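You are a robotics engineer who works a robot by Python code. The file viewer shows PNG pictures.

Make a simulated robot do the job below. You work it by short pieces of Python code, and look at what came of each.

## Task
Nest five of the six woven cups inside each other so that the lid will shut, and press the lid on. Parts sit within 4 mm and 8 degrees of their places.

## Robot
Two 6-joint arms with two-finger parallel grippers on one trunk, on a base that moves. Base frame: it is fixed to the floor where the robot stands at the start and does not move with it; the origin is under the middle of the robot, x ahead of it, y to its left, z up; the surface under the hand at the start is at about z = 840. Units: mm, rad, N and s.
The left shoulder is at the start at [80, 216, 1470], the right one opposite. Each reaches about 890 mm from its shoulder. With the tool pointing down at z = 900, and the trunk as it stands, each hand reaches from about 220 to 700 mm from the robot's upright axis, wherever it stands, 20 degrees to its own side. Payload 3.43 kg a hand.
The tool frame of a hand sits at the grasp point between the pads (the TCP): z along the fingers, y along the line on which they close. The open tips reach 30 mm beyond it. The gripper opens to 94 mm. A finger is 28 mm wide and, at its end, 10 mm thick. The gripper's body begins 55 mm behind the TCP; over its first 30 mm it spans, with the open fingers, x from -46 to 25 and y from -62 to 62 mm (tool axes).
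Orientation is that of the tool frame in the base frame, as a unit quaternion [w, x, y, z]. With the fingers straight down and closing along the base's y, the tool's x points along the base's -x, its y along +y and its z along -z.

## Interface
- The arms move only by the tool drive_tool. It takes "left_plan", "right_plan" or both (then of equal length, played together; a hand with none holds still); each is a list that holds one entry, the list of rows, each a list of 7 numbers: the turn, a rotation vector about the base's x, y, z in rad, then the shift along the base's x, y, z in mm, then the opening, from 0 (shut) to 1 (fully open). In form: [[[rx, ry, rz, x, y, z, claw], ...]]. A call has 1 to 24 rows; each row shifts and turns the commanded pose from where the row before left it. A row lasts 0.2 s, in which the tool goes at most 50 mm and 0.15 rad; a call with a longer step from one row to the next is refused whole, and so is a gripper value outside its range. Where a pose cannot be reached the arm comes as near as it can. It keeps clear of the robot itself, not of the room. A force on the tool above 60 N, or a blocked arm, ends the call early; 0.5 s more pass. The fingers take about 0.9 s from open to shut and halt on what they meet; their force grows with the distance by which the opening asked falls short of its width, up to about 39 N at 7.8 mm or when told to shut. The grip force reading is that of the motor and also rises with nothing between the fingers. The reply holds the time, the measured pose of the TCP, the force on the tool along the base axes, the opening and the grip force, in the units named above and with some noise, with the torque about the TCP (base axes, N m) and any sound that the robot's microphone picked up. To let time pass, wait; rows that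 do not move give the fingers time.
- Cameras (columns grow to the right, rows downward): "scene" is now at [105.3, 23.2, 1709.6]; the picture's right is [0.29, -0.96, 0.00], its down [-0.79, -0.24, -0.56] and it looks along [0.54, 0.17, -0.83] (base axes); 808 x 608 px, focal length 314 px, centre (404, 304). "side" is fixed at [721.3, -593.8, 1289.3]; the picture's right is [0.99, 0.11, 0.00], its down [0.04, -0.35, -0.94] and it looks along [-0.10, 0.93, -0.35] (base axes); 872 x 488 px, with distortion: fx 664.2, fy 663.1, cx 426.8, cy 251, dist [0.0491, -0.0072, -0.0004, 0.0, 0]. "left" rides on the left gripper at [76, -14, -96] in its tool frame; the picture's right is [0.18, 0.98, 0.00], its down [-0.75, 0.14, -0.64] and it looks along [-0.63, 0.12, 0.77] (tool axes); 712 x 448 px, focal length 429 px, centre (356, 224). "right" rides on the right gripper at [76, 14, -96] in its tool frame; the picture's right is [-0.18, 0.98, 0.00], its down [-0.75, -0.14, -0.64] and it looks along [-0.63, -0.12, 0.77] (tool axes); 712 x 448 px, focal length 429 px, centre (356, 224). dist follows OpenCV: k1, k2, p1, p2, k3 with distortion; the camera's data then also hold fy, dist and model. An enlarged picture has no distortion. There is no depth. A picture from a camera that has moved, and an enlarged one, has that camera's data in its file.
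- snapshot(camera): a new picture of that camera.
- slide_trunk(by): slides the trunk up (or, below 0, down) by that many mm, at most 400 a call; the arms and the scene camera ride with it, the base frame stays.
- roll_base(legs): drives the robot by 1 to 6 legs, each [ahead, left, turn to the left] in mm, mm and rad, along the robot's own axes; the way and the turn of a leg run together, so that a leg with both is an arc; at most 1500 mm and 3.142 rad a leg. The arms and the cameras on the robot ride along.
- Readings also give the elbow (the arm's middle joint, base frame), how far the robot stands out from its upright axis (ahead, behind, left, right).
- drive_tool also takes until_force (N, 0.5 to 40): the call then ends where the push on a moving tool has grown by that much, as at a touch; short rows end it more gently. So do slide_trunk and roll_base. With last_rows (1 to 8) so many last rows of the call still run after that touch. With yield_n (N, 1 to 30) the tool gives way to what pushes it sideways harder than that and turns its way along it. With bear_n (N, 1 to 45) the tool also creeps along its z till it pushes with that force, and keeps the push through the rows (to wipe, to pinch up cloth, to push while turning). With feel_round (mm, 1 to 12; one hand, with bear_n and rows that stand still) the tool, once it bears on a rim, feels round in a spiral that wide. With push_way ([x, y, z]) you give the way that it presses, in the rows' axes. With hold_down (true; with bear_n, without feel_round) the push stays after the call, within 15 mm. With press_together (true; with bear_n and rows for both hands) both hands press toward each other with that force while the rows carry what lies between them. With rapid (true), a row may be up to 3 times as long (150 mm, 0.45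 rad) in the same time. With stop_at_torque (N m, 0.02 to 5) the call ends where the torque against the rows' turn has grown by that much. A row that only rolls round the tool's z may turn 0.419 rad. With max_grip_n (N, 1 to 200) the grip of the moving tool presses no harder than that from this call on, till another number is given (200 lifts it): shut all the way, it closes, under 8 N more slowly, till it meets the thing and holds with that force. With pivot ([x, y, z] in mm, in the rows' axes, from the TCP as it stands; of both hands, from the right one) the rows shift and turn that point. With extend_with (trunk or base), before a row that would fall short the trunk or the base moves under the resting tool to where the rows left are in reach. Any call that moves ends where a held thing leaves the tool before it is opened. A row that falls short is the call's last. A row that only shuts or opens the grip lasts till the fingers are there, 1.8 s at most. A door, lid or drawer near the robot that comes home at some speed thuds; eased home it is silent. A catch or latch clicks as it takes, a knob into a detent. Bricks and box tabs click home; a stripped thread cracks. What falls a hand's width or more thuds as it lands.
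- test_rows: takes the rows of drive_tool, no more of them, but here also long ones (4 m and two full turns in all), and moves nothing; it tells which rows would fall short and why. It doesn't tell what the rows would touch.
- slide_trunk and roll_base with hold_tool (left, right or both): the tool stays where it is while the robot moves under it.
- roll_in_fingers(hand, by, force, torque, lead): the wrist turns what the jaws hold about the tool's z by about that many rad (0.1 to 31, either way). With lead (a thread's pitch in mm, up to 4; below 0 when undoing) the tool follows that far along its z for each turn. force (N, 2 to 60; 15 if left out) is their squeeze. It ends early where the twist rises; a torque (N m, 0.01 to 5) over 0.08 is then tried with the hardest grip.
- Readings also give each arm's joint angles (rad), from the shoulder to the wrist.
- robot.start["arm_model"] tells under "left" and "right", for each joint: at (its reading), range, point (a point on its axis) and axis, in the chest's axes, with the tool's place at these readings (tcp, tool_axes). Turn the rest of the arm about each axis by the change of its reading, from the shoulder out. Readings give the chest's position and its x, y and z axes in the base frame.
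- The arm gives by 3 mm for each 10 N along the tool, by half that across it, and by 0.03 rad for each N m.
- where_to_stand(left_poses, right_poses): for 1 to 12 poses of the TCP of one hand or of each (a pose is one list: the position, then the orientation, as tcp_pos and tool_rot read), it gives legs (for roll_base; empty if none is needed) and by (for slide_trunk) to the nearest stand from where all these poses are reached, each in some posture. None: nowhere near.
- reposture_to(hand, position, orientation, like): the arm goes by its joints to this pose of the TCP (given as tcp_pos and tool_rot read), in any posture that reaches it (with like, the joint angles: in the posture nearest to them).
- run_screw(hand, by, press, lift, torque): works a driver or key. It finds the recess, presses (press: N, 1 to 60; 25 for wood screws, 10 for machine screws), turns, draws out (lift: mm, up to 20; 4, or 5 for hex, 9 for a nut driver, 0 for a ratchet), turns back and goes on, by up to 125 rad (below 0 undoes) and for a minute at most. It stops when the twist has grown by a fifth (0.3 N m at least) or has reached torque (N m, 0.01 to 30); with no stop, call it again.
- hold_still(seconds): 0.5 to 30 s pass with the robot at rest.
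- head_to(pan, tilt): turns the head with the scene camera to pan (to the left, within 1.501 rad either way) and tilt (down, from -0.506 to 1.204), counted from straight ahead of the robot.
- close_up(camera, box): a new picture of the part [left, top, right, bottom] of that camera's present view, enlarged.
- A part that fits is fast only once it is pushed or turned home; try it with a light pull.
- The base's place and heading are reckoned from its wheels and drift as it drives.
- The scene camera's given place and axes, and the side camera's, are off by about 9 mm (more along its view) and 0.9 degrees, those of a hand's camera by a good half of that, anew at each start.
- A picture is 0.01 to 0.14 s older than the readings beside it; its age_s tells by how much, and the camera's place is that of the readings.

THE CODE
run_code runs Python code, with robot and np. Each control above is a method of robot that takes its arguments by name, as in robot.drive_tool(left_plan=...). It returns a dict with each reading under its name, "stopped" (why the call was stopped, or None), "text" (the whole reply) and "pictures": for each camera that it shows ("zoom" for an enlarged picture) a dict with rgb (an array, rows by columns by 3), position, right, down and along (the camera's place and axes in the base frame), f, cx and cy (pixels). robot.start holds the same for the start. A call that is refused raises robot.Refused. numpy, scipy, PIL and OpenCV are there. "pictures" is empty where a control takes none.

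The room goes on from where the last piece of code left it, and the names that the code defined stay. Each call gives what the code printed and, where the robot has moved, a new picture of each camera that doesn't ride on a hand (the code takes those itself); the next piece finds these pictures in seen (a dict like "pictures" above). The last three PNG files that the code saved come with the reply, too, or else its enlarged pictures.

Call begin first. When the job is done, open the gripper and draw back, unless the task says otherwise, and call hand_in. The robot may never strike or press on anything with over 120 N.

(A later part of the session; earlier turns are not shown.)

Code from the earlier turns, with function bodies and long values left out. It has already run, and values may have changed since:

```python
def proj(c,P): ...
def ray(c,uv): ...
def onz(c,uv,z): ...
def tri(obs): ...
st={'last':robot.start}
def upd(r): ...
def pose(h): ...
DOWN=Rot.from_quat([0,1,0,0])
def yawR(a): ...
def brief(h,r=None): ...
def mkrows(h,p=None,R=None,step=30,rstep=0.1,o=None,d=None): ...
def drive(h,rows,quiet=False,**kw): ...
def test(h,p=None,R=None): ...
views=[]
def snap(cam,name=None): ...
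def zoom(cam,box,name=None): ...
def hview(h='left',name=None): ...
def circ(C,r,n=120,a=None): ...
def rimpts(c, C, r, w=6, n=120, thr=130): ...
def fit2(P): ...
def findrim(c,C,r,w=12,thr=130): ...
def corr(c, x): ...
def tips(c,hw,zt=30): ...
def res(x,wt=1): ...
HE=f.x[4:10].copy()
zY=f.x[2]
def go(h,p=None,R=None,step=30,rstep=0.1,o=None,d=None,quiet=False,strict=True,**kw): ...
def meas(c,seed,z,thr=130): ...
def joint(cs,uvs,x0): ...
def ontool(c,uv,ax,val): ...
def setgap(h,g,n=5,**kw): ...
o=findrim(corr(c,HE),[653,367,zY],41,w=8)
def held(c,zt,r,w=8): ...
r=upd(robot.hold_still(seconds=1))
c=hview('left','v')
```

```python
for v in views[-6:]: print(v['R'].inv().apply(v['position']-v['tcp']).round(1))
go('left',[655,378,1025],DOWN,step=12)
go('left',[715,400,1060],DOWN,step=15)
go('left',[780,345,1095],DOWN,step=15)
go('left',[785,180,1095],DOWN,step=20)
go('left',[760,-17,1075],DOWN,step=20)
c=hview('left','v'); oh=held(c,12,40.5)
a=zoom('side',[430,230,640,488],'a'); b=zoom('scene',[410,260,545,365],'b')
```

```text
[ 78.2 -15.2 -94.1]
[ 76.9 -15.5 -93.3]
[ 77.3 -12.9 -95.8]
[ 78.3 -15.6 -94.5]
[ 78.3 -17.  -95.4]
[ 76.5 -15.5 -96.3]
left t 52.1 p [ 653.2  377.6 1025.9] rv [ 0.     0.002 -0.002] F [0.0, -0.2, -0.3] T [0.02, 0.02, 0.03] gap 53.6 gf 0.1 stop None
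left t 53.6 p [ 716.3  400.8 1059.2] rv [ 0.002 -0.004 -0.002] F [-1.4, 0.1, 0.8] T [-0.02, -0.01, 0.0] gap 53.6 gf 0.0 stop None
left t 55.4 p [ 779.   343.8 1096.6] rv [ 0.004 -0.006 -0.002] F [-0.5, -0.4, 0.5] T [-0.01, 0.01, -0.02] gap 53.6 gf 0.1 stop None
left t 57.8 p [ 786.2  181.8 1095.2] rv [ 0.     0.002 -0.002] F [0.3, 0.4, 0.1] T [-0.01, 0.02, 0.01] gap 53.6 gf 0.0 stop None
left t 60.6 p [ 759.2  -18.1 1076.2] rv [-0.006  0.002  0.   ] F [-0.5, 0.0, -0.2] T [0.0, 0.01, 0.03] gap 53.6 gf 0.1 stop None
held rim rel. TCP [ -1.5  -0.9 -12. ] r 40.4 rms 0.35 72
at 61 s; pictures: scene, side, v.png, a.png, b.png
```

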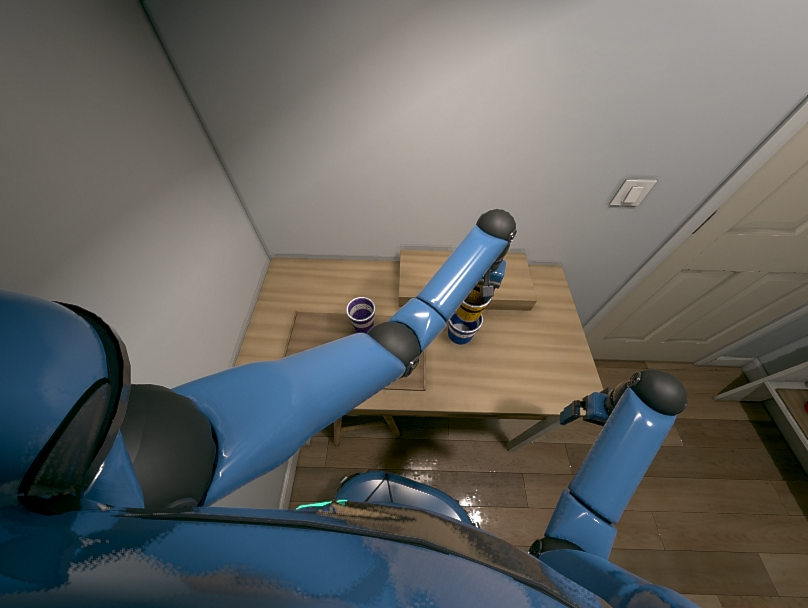

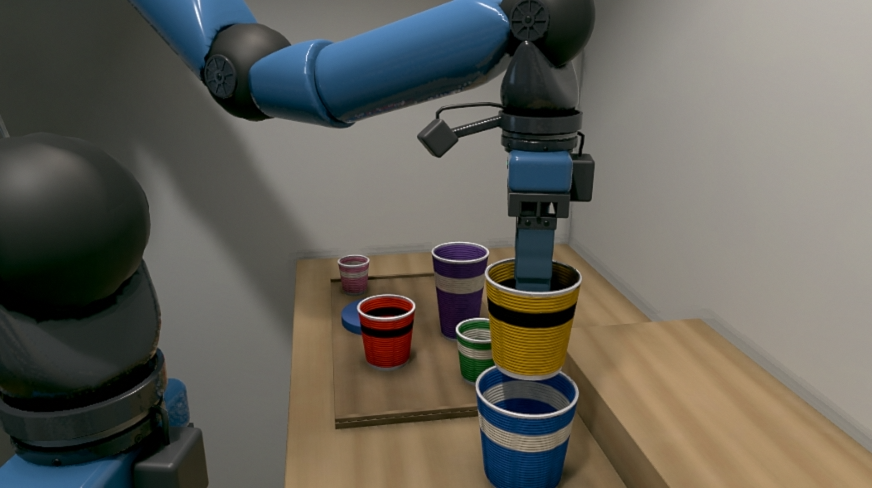

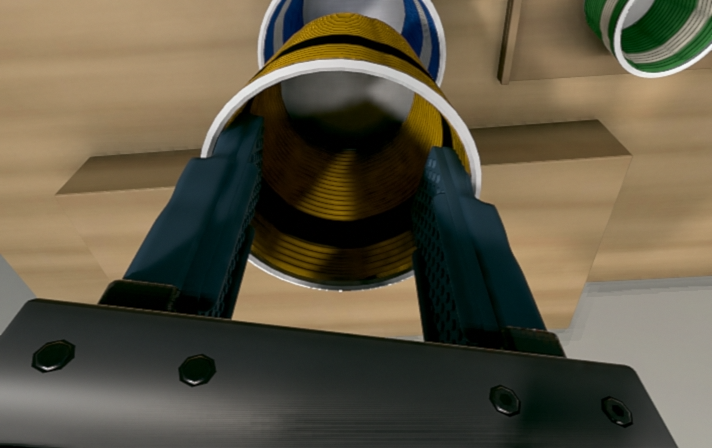

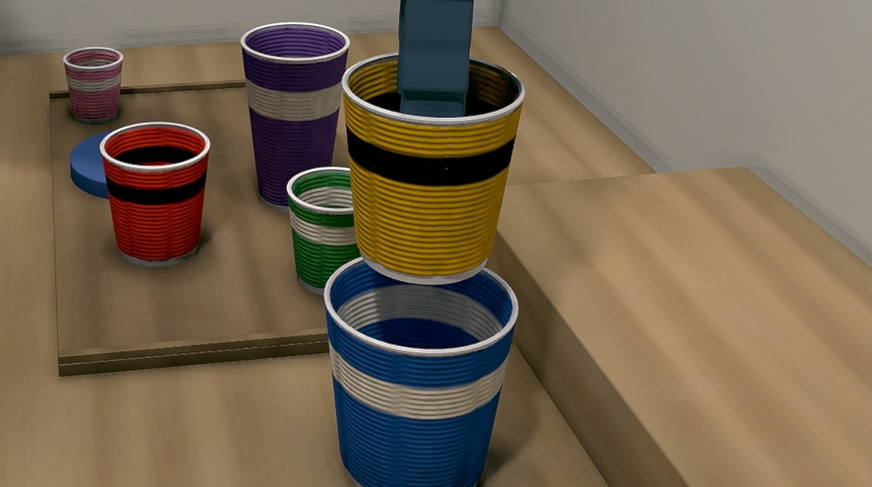

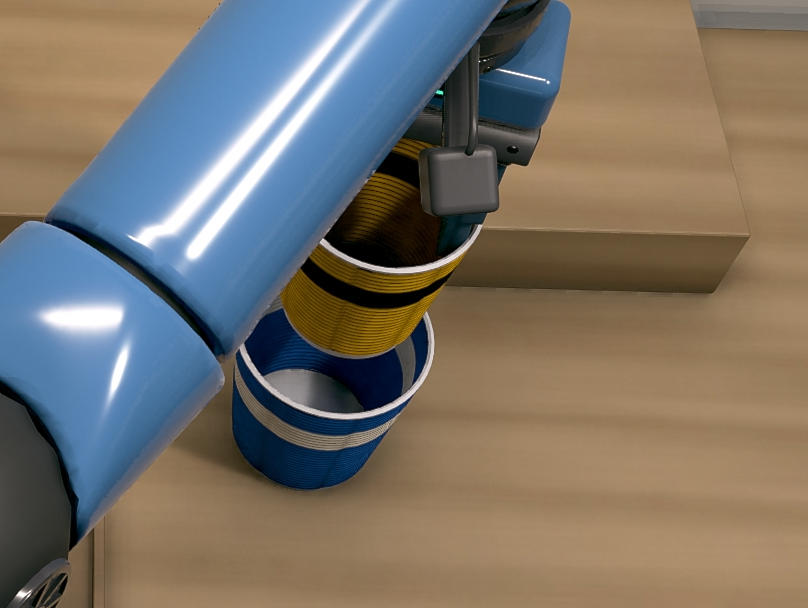

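```python
r=upd(robot.slide_trunk(by=-60,until_force=3)); brief('left')
c=hview('left','v'); oh=held(c,12,40.5)
ob=findrim(corr(c,HE),[760,-17,941.3],47,w=6); print(ob[1:],len(ob[0]), 'target-held',(ob[1]-oh[1]).round(1))
a=zoom('side',[430,300,640,488],'a'); b=zoom('scene',[410,270,545,375],'b')
```

```text
left t 65.7 p [ 758.2  -19.2 1016.3] rv [-0.006  0.002  0.   ] F [0.0, -0.2, -0.2] T [0.01, 0.03, 0.0] gap 53.6 gf 0.0 stop None
held rim rel. TCP [ -0.6  -0.1 -12. ] r 40.4 rms 0.31 72
(array([760.617889  , -17.52246794, 941.3       ]), np.float64(47.931050001508936), np.float64(0.08947806763298753)) 33 target-held [  3.1   1.8 -62.9]
at 66 s; pictures: scene, side, v.png, a.png, b.png
```

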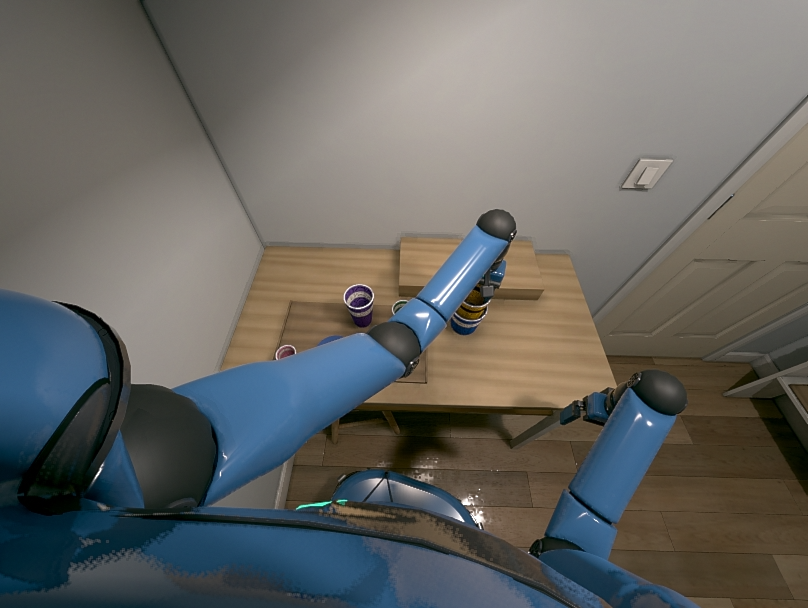

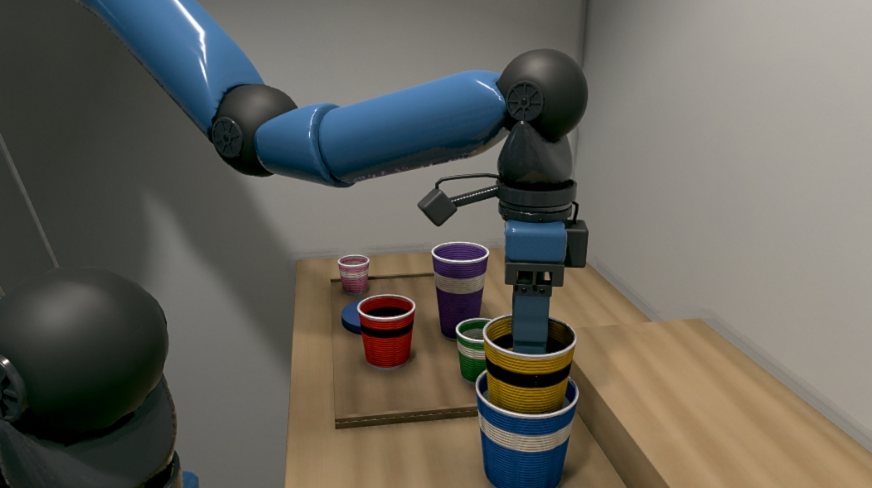

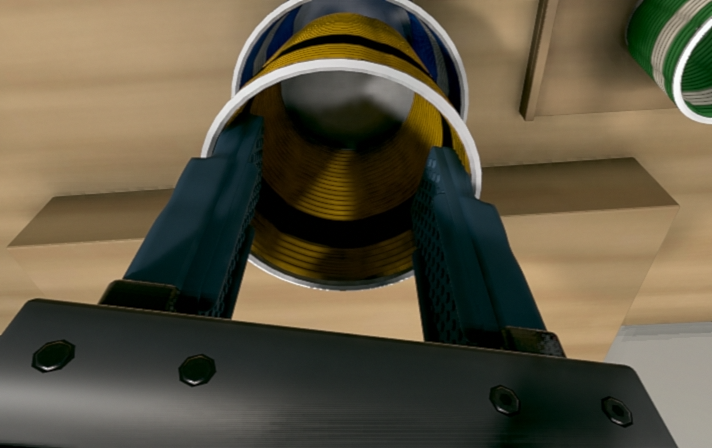

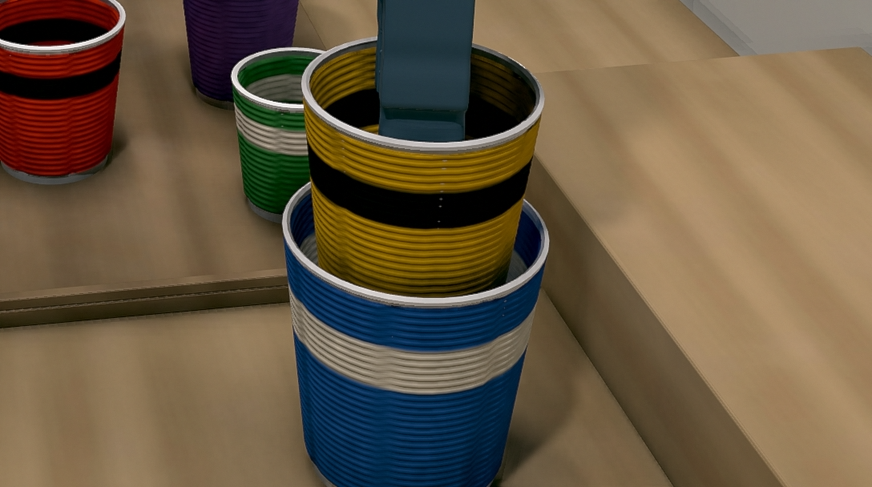

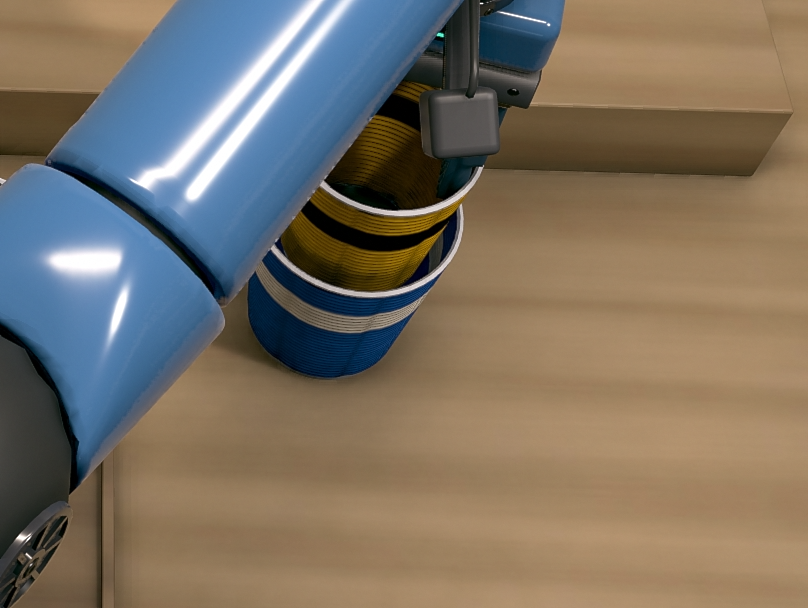

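```python
go('left',d=[2,1.5,-40],step=6,until_force=3)
c=hview('left','v'); oh=held(c,12,40.5)
ob=findrim(corr(c,HE),[760,-17,941.3],47.5,w=4); print(ob[1:],len(ob[0]), 'target-held',(ob[1]-oh[1]).round(1))
a=zoom('side',[450,330,610,460],'a')
```

```text
left t 68.2 p [761.6 -16.5 973.2] rv [-0.006  0.002  0.   ] F [1.1, 0.1, -0.5] T [-0.01, -0.05, 0.0] gap 53.6 gf 0.0 stop None
held rim rel. TCP [ -0.9   0.1 -12. ] r 41.02 rms 0.65 65
(array([760.498255  , -16.49639585, 941.3       ]), np.float64(47.70748536280849), np.float64(0.3780490609650817)) 48 target-held [ -0.1   0.  -20.2]
at 69 s; pictures: scene, side, v.png, a.png
```

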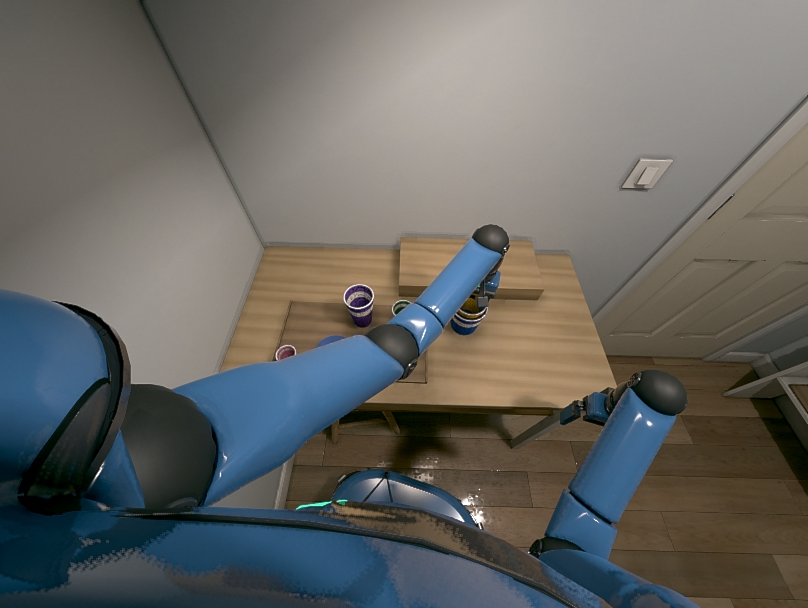

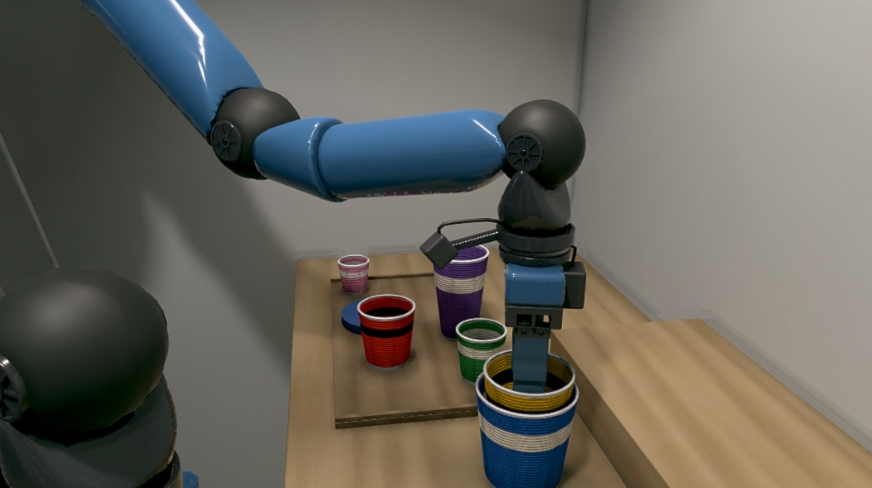

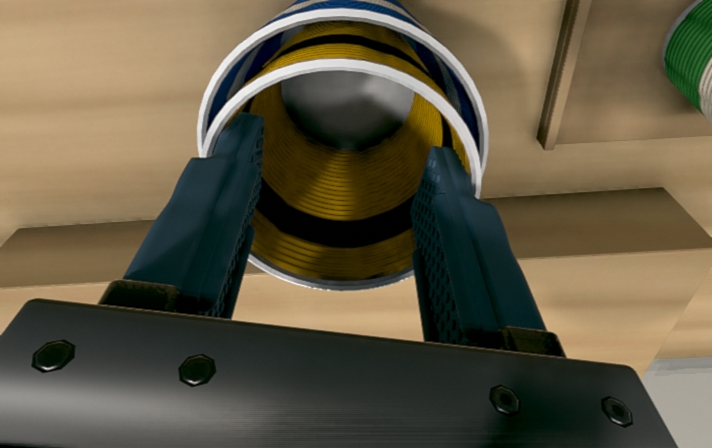

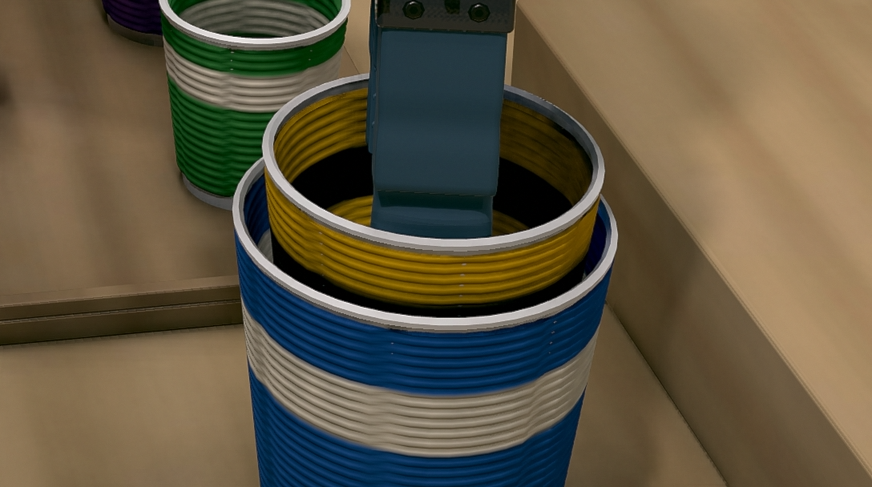

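```python
r=go('left',d=[0,0,-36],step=1.5,until_force=2.5)
print(r['text'][:400])
c=hview('left','v'); print(st['last']['left_mean force'])
a=zoom('side',[450,330,610,460],'a')
```

```text
left t 73.5 p [760.2 -18.2 947.1] rv [-0.006  0.002  0.   ] F [0.6, 0.7, 0.7] T [0.01, -0.01, 0.01] gap 53.6 gf 0.1 stop stopped in row 21 (left hand): the force on the tool changed by as much as was asked; the commanded pose now lies on the row's line, as far along as the tool got
t: 73.5
left_tcp_pos: [760.2, -18.2, 947.1]
left_tool_rot: [-0.001, 0.0, 1.0, -0.003]
left_wrist_force: [0.6, 0.7, 0.7]
left_ft_torque: [0.01, -0.01, 0.01]
left_finger_gap: 53.6
left_grip_force: 0.1
left_joint angles: [-0.403, 0.724, 0.0, 0.932, 0.007, -1.655, 0.403]
left_elbow: [467.8, 112.8, 1161.3]
right_tcp_pos: [538.4, -331.0, 939.7]
right_tool_rot: [0.0, 0.002, 1.0, 0.0]
right_wrist_force: [
[-0.5, -0.27, 1.07]
at 74 s; pictures: scene, side, v.png, a.png
```

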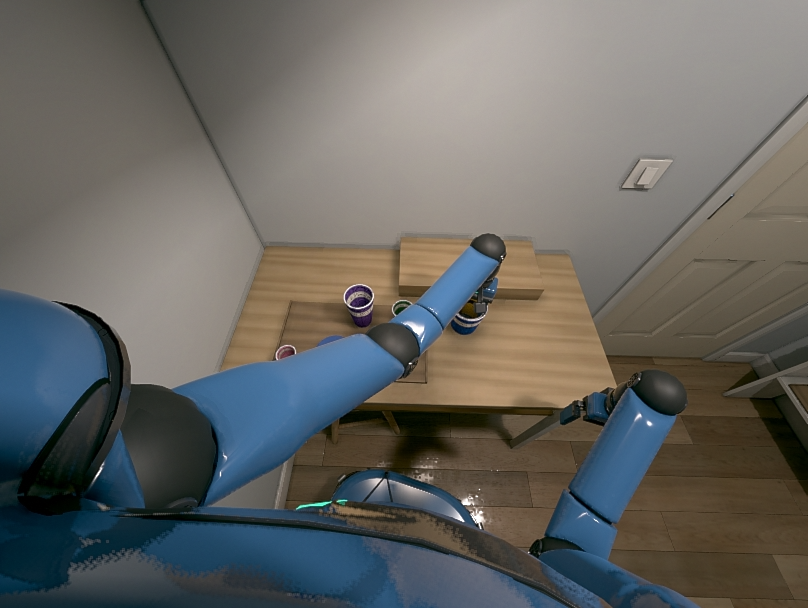

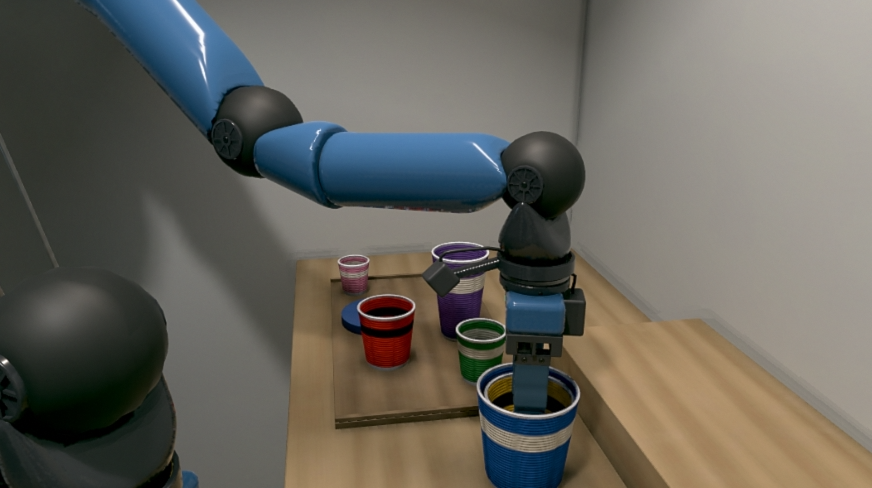

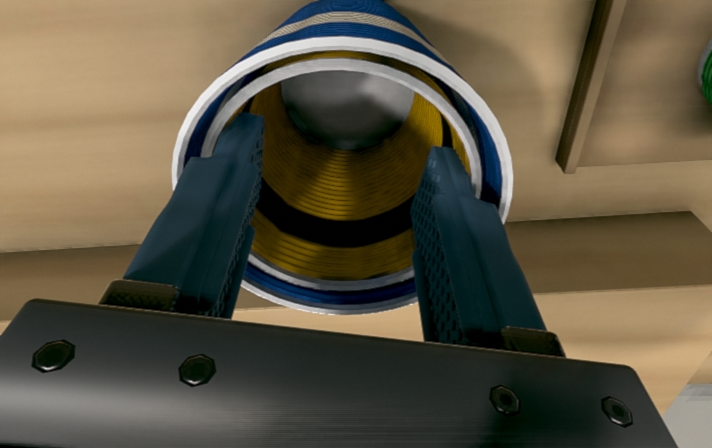

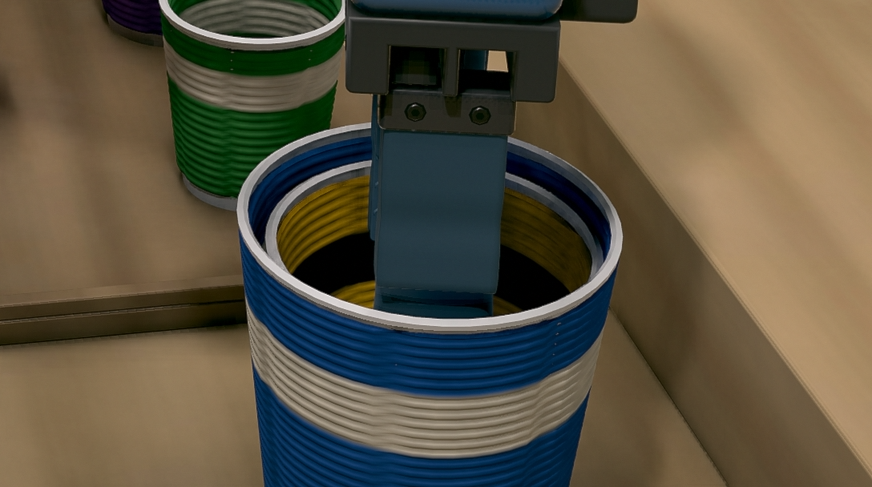

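```python
setgap('left',20,n=6)
go('left',d=[0,0,50],step=8)
r=upd(robot.slide_trunk(by=30)); brief('left')
c=hview('left','v1'); 
a=zoom('side',[450,330,610,460],'a')
r=upd(robot.slide_trunk(by=30)); brief('left')
go('left',[640,100,1005],DOWN)
go('left',[586,185,995],DOWN)
c=hview('left','v2')
```

```text
left t 76.7 p [760.3 -17.6 948.9] rv [-0.008  0.002  0.008] F [0.0, 0.2, -0.2] T [-0.04, 0.02, 0.01] gap 20.0 gf 0.1 stop None
left t 78.4 p [761.1 -18.8 998.6] rv [-0.008  0.002  0.008] F [0.6, -0.7, 1.2] T [0.01, -0.03, 0.01] gap 20.0 gf 0.1 stop None
left t 79.4 p [ 761.8  -18.3 1027.2] rv [-0.008  0.002  0.008] F [-0.3, 0.6, 0.1] T [-0.01, 0.0, 0.01] gap 20.0 gf 0.0 stop None
left t 81.0 p [ 760.1  -16.9 1057.9] rv [-0.008  0.002  0.008] F [-0.2, 0.0, -0.2] T [0.03, 0.03, 0.05] gap 20.0 gf 0.1 stop None
left t 82.6 p [ 639.4   99.6 1004.4] rv [ 0.004  0.002 -0.008] F [-0.7, 0.9, 0.1] T [0.02, 0.02, 0.02] gap 20.0 gf 0.0 stop None
left t 83.9 p [586.7 184.7 995.5] rv [-0.004  0.     0.   ] F [0.0, -0.6, 0.4] T [0.0, 0.02, 0.0] gap 20.0 gf 0.2 stop None
at 84 s; pictures: scene, side, v1.png, a.png, v2.png
```

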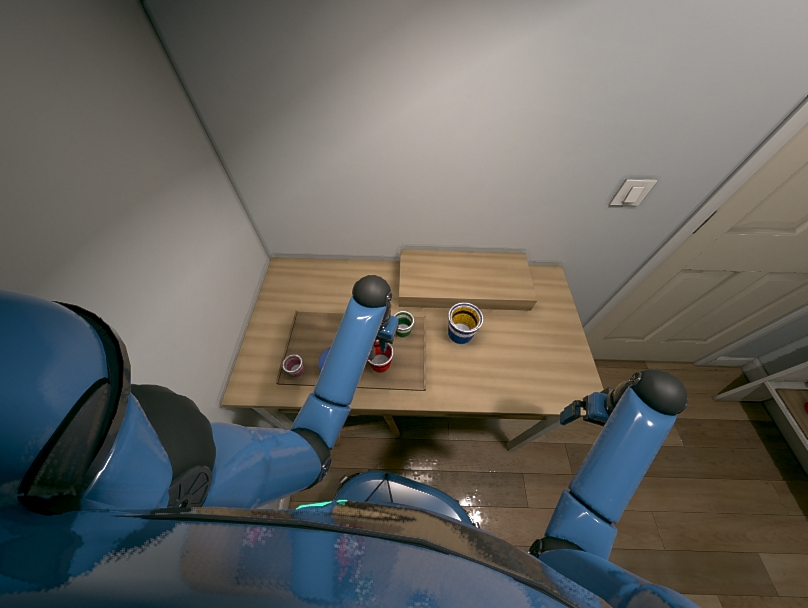

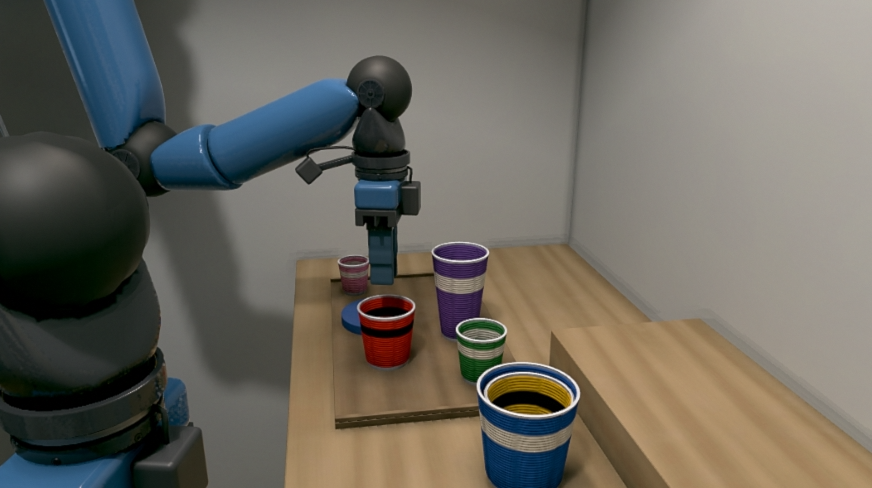

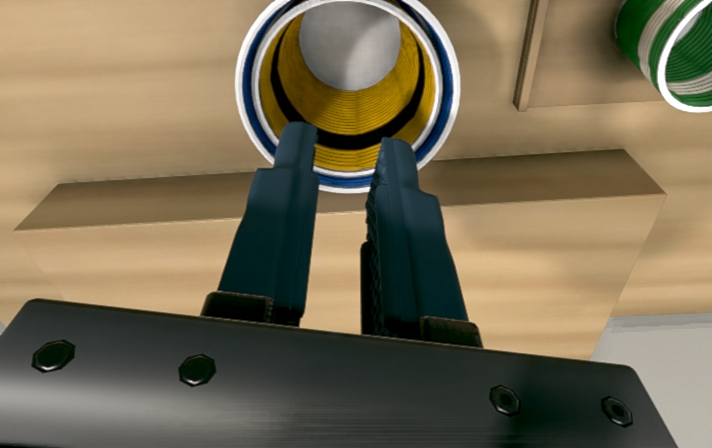

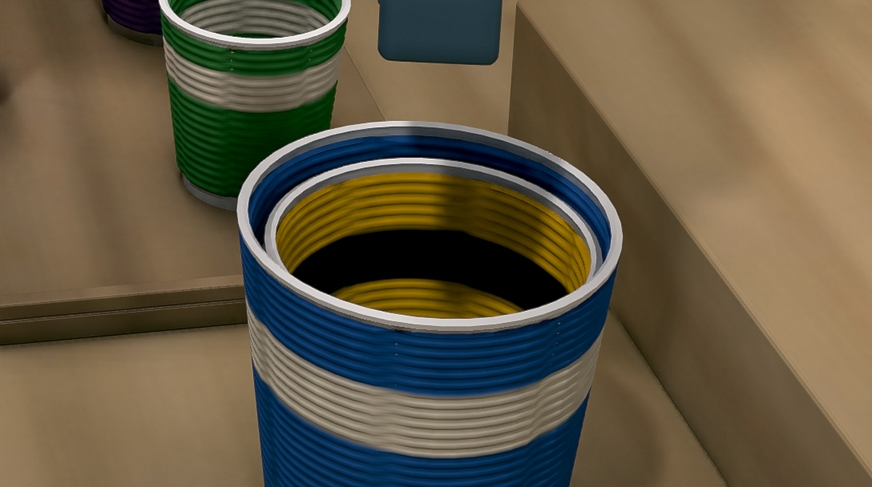

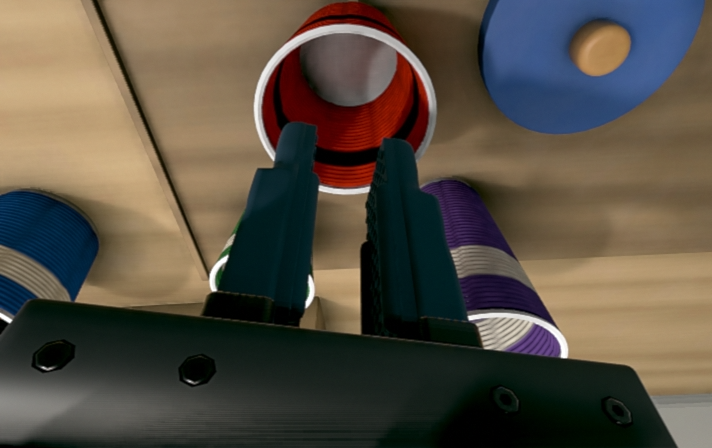

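```python
zR=928.5
o=meas(c,[(257,105),(433,110),(350,28),(345,191)],zR); print(o[1:],len(o[0]))
def enter(C,rr,depth=18):
    p=np.array([C[0]+0.5,C[1]+0.5,C[2]+30+8])
    go('left',p,DOWN,step=8)
    c=hview('left'); o=findrim(corr(c,HE),C,rr,w=6); print('rim',o[1].round(1),round(o[2],2),len(o[0]),'tcp',c['tcp'])
    assert np.linalg.norm(o[1][:2]-c['tcp'][:2])<5
    r=go('left',[o[1][0]+0.7,o[1][1]+0.7,C[2]+30-depth],DOWN,step=4,until_force=3)
    c=hview('left','v'); o=findrim(corr(c,HE),o[1],rr,w=5); print('rim',o[1].round(1),round(o[2],2),len(o[0]),'tcp',c['tcp'])
    return r,o
r,o=enter(o[1],o[2])
```

```text
(array([588.49327778, 185.43769907, 928.5       ]), np.float64(35.18046033912455), np.float64(0.1632333257177152)) 81
left t 85.7 p [589.5 186.6 967.6] rv [-0.004  0.     0.002] F [0.3, -0.1, 0.6] T [0.0, 0.0, -0.02] gap 20.0 gf 0.1 stop None
rim [587.5 185.6 928.5] 34.96 74 tcp [589.6 186.2 967.2]
left t 87.9 p [586.6 186.8 940.4] rv [0.006 0.004 0.   ] F [-0.3, 0.3, -0.1] T [0.01, 0.02, 0.0] gap 20.0 gf 0.0 stop None
rim [587.8 185.8 928.5] 35.2 69 tcp [586.5 186.9 940.6]
at 88 s; pictures: scene, side, v.png
```

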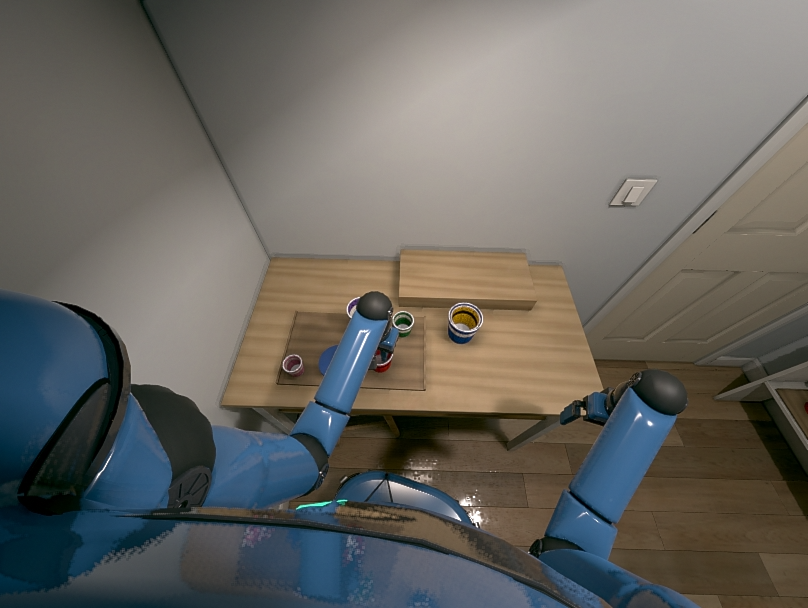

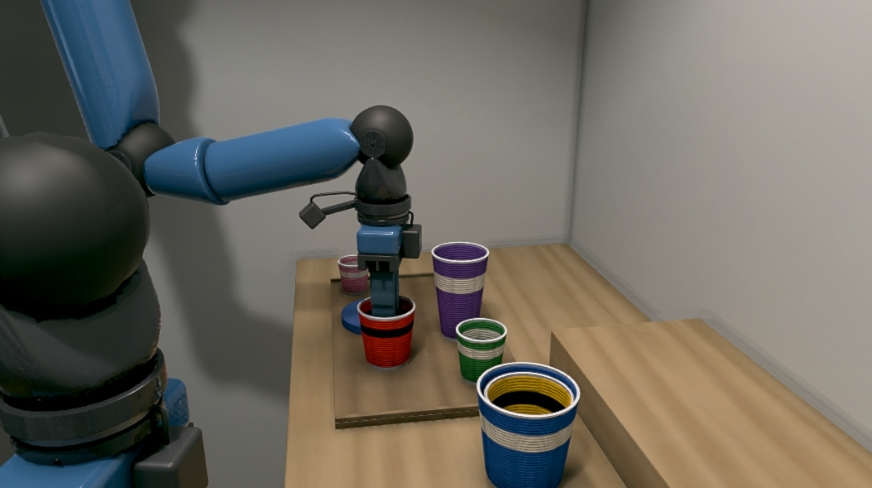

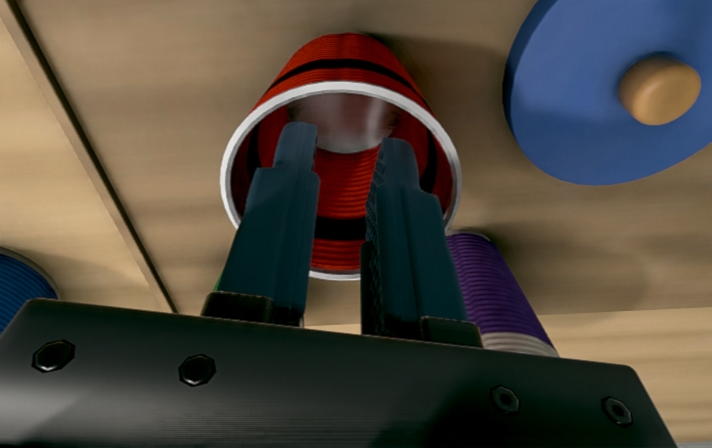

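```python
def spread(g0):
    g=g0
    for i in range(6):
        r=setgap('left',g,quiet=True); print('ask',g,'gap',r['left_finger_gap'],r['left_wrist_force'])
        if g-r['left_finger_gap']>2.0: break
        g+=3.5
spread(33)
c=hview('left'); held(c,12,35,w=5)
go('left',d=[0,0,15],step=4)
r=upd(robot.hold_still(seconds=1)); print(r['left_mean force'])
c=hview('left','v'); oh=held(c,12,35,w=5)
```

```text
ask 33 gap 33.3 [-0.4, -0.5, 0.0]
ask 36.5 gap 36.1 [0.9, -0.4, 0.0]
ask 40.0 gap 39.2 [-0.7, -0.6, -0.7]
ask 43.5 gap 41.0 [-0.9, 0.4, 0.4]
held rim rel. TCP [ -0.7  -0.6 -12. ] r 34.6 rms 0.2 67
left t 95.8 p [587.8 185.9 955.9] rv [ 0.006 -0.004  0.   ] F [0.5, 0.5, -0.4] T [0.0, -0.03, 0.0] gap 41.1 gf 0.1 stop None
[0.02, -0.12, 0.04]
held rim rel. TCP [ -2.4  -1.7 -12. ] r 34.27 rms 0.2 68
at 97 s; pictures: scene, side, v.png
```

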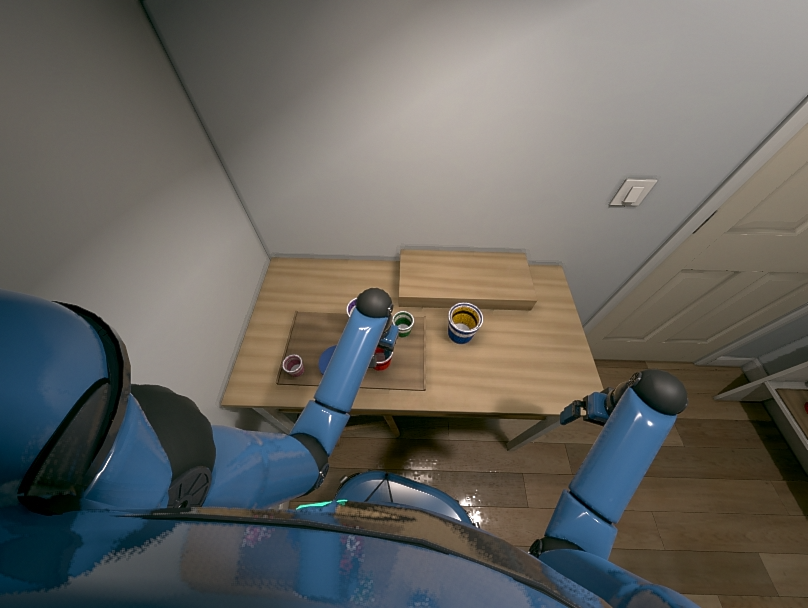

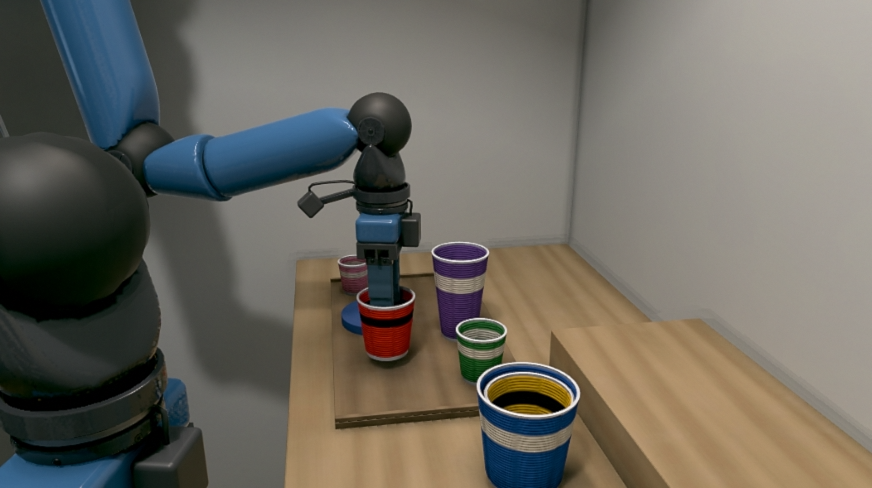

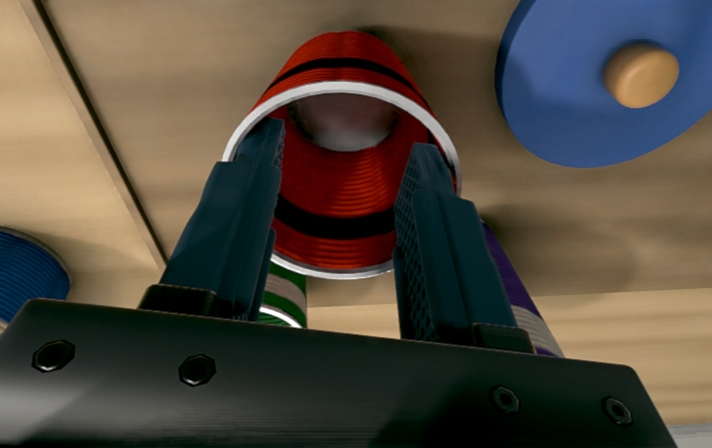

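```python
go('left',[588,183,995],DOWN,step=10)
go('left',[620,-30,1030],DOWN,step=18)
go('left',[680,-40,1062],DOWN,step=15)
go('left',[762,-16.5,1062],DOWN,step=15)
c=hview('left','v'); oh=held(c,12,35,w=5)
a=zoom('side',[430,270,640,488],'a')
```

```text
left t 98.5 p [588.2 183.4 996.4] rv [-0.002  0.     0.   ] F [0.8, 0.4, -0.7] T [-0.03, 0.03, 0.02] gap 41.1 gf 0.1 stop None
left t 101.7 p [ 620.1  -30.8 1029.6] rv [0.002 0.002 0.002] F [-0.2, 0.0, -0.6] T [-0.01, 0.01, 0.0] gap 41.0 gf 0.0 stop None
left t 103.2 p [ 679.6  -39.4 1062.7] rv [0.002 0.002 0.002] F [-0.3, -0.4, 0.3] T [-0.01, 0.01, -0.01] gap 41.0 gf 0.0 stop None
left t 104.8 p [ 763.   -16.6 1061.6] rv [0.002 0.002 0.002] F [0.5, 0.2, -0.1] T [0.03, -0.01, -0.01] gap 41.0 gf 0.1 stop None
held rim rel. TCP [ -0.9   1.8 -12. ] r 34.79 rms 0.22 57
at 105 s; pictures: scene, side, v.png, a.png
```

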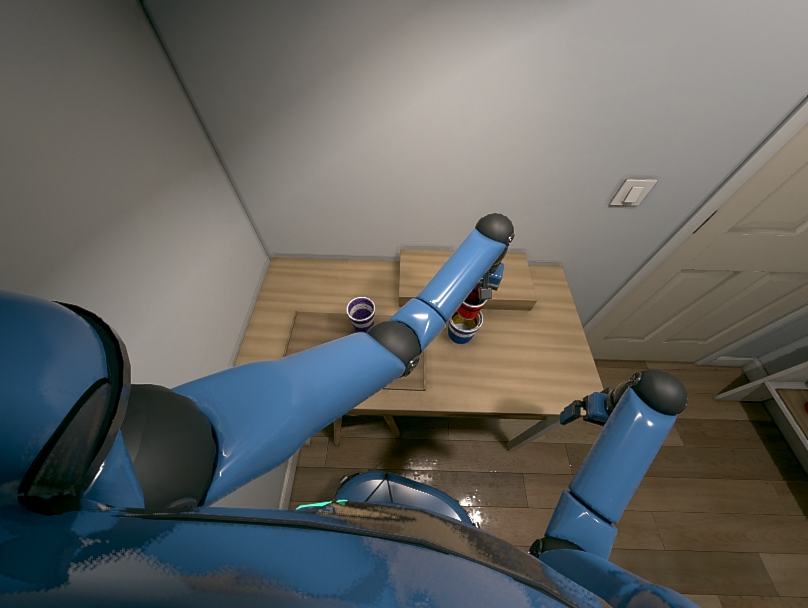

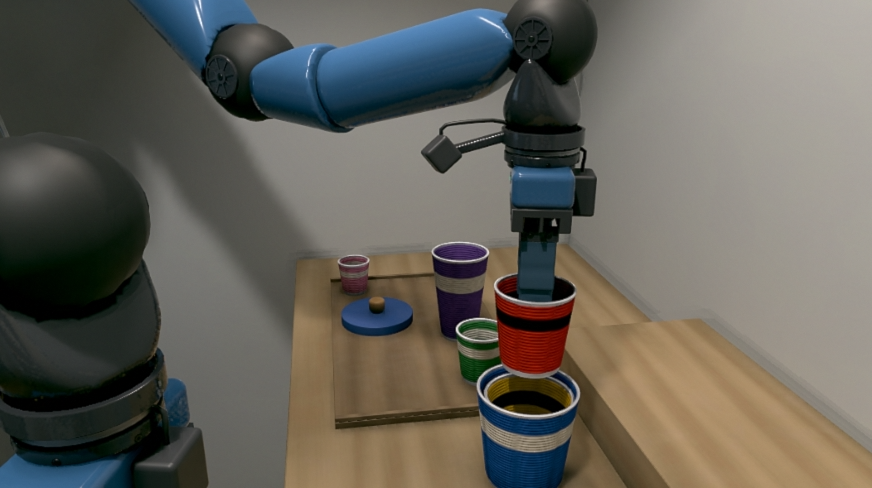

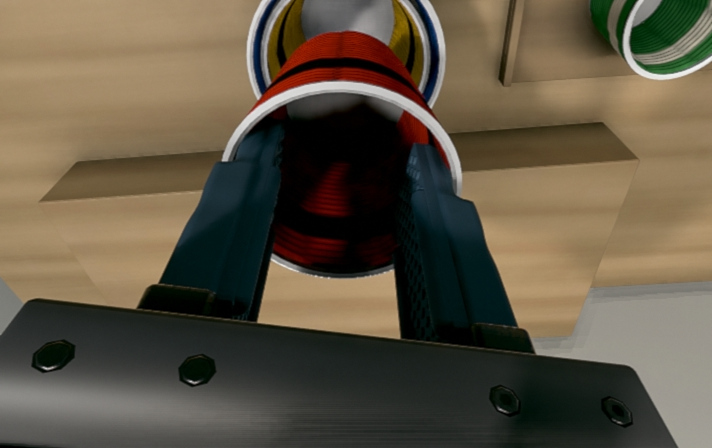

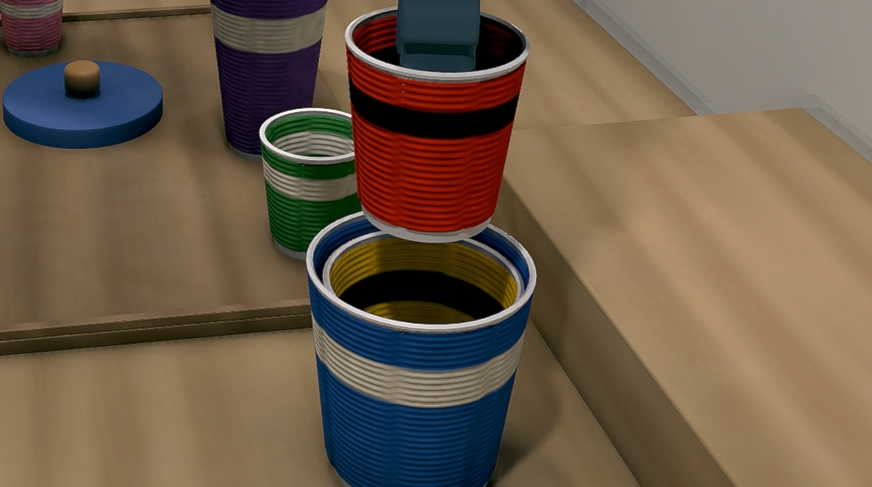

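```python
def bypos(c,uv,r):
    # centre of a level circle of known radius from its picture
    cc=corr(c,HE); z=cc['position'][2]-100
    x,e=fit2(onz(cc,uv,z)); k=r/x[2]
    return cc['position']+k*(np.array([x[0],x[1],z])-cc['position'])
def align(rr,name='v'):
    c=hview('left',name); cc=corr(c,HE)
    oh=findrim(cc,[c['tcp'][0]-1,c['tcp'][1],c['tcp'][2]-12],rr,w=4)
    ob=findrim(cc,[761.5,-17,941.3],47.5,w=4)
    H=bypos(c,oh[0],rr); B=bypos(c,ob[0],47.3)
    print('held',H.round(1),len(oh[0]),round(oh[3],2),'blue',B.round(1),len(ob[0]),round(ob[3],2),'diff',(B-H).round(1),'planar diff',(ob[1]-oh[1]).round(1))
    return (ob[1]-oh[1])
r=upd(robot.slide_trunk(by=-60,until_force=3)); brief('left')
d=align(34.7)
assert np.abs(d[:2]).max()<5
go('left',d=[d[0],d[1],-30],step=6,until_force=3)
d=align(34.7)
a=zoom('side',[450,330,610,460],'a')
```

```text
left t 109.6 p [ 761.2  -17.5 1001.5] rv [0.002 0.002 0.002] F [0.1, -0.2, 0.4] T [0.03, -0.02, 0.02] gap 41.0 gf 0.1 stop None
held [760.  -15.3 990.7] 56 0.3 blue [760.8 -16.1 943.4] 47 0.28 diff [  0.8  -0.8 -47.3] planar diff [  0.8  -0.8 -48.1]
left t 111.7 p [763.  -18.3 971.4] rv [0.002 0.002 0.002] F [0.9, 0.0, -0.3] T [0.0, 0.01, 0.01] gap 41.0 gf 0.0 stop None
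held [760.  -17.3 960.2] 59 0.26 blue [760.5 -17.1 941.8] 61 0.16 diff [  0.5   0.2 -18.4] planar diff [  0.4   0.2 -18.3]
at 112 s; pictures: scene, side, v.png, a.png
```

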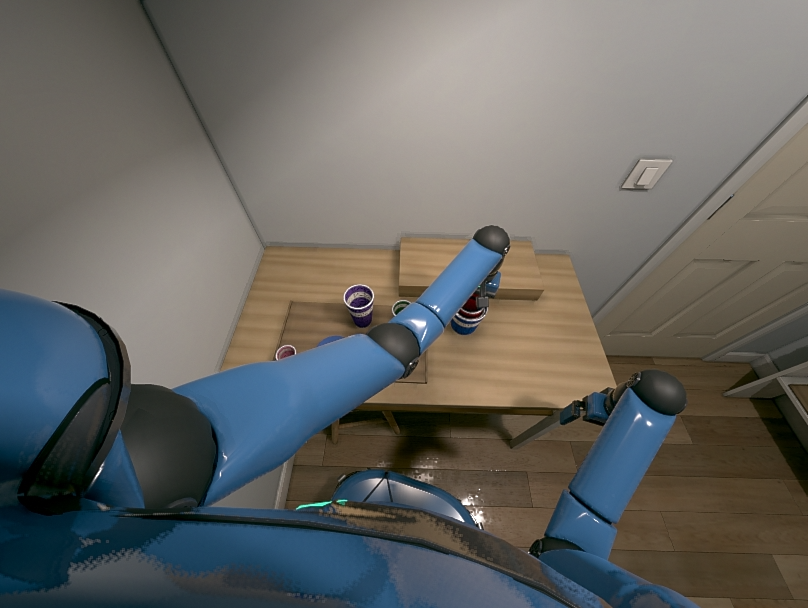

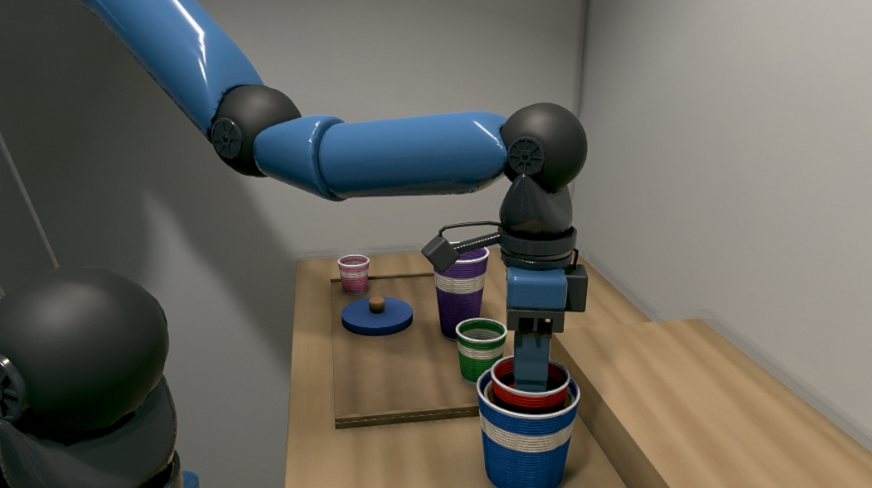

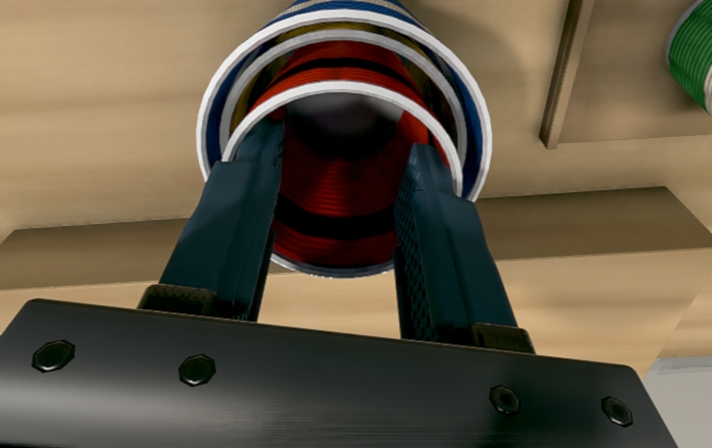

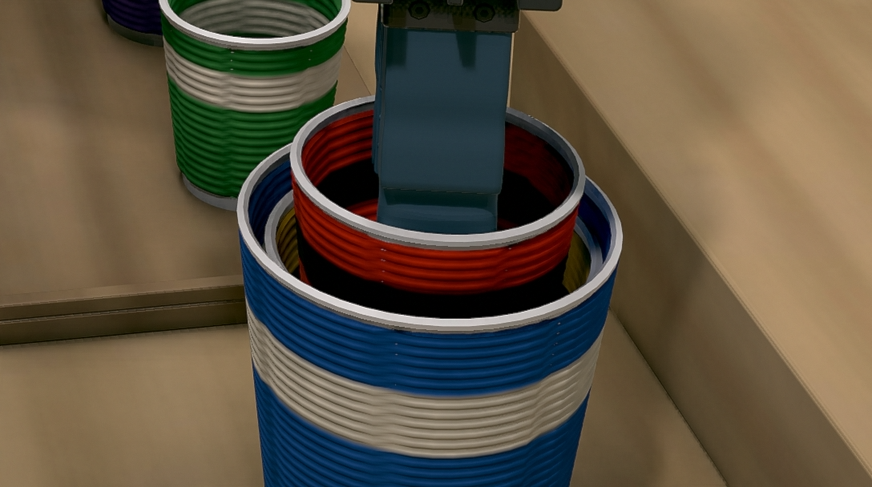

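```python
r=go('left',d=[0,0,-42],step=1.8,until_force=2.5)
c=hview('left','v'); print(st['last']['left_mean force'])
a=zoom('side',[450,330,610,460],'a')
```

```text
left t 116.6 p [761.6 -17.2 939.8] rv [0.002 0.002 0.002] F [-0.1, 0.5, 1.1] T [0.03, -0.01, 0.03] gap 41.0 gf 0.0 stop stopped in row 19 (left hand): the force on the tool changed by as much as was asked; the commanded pose now lies on the row's line, as far along as the tool got
[-0.08, 0.16, 0.84]
at 117 s; pictures: scene, side, v.png, a.png
```

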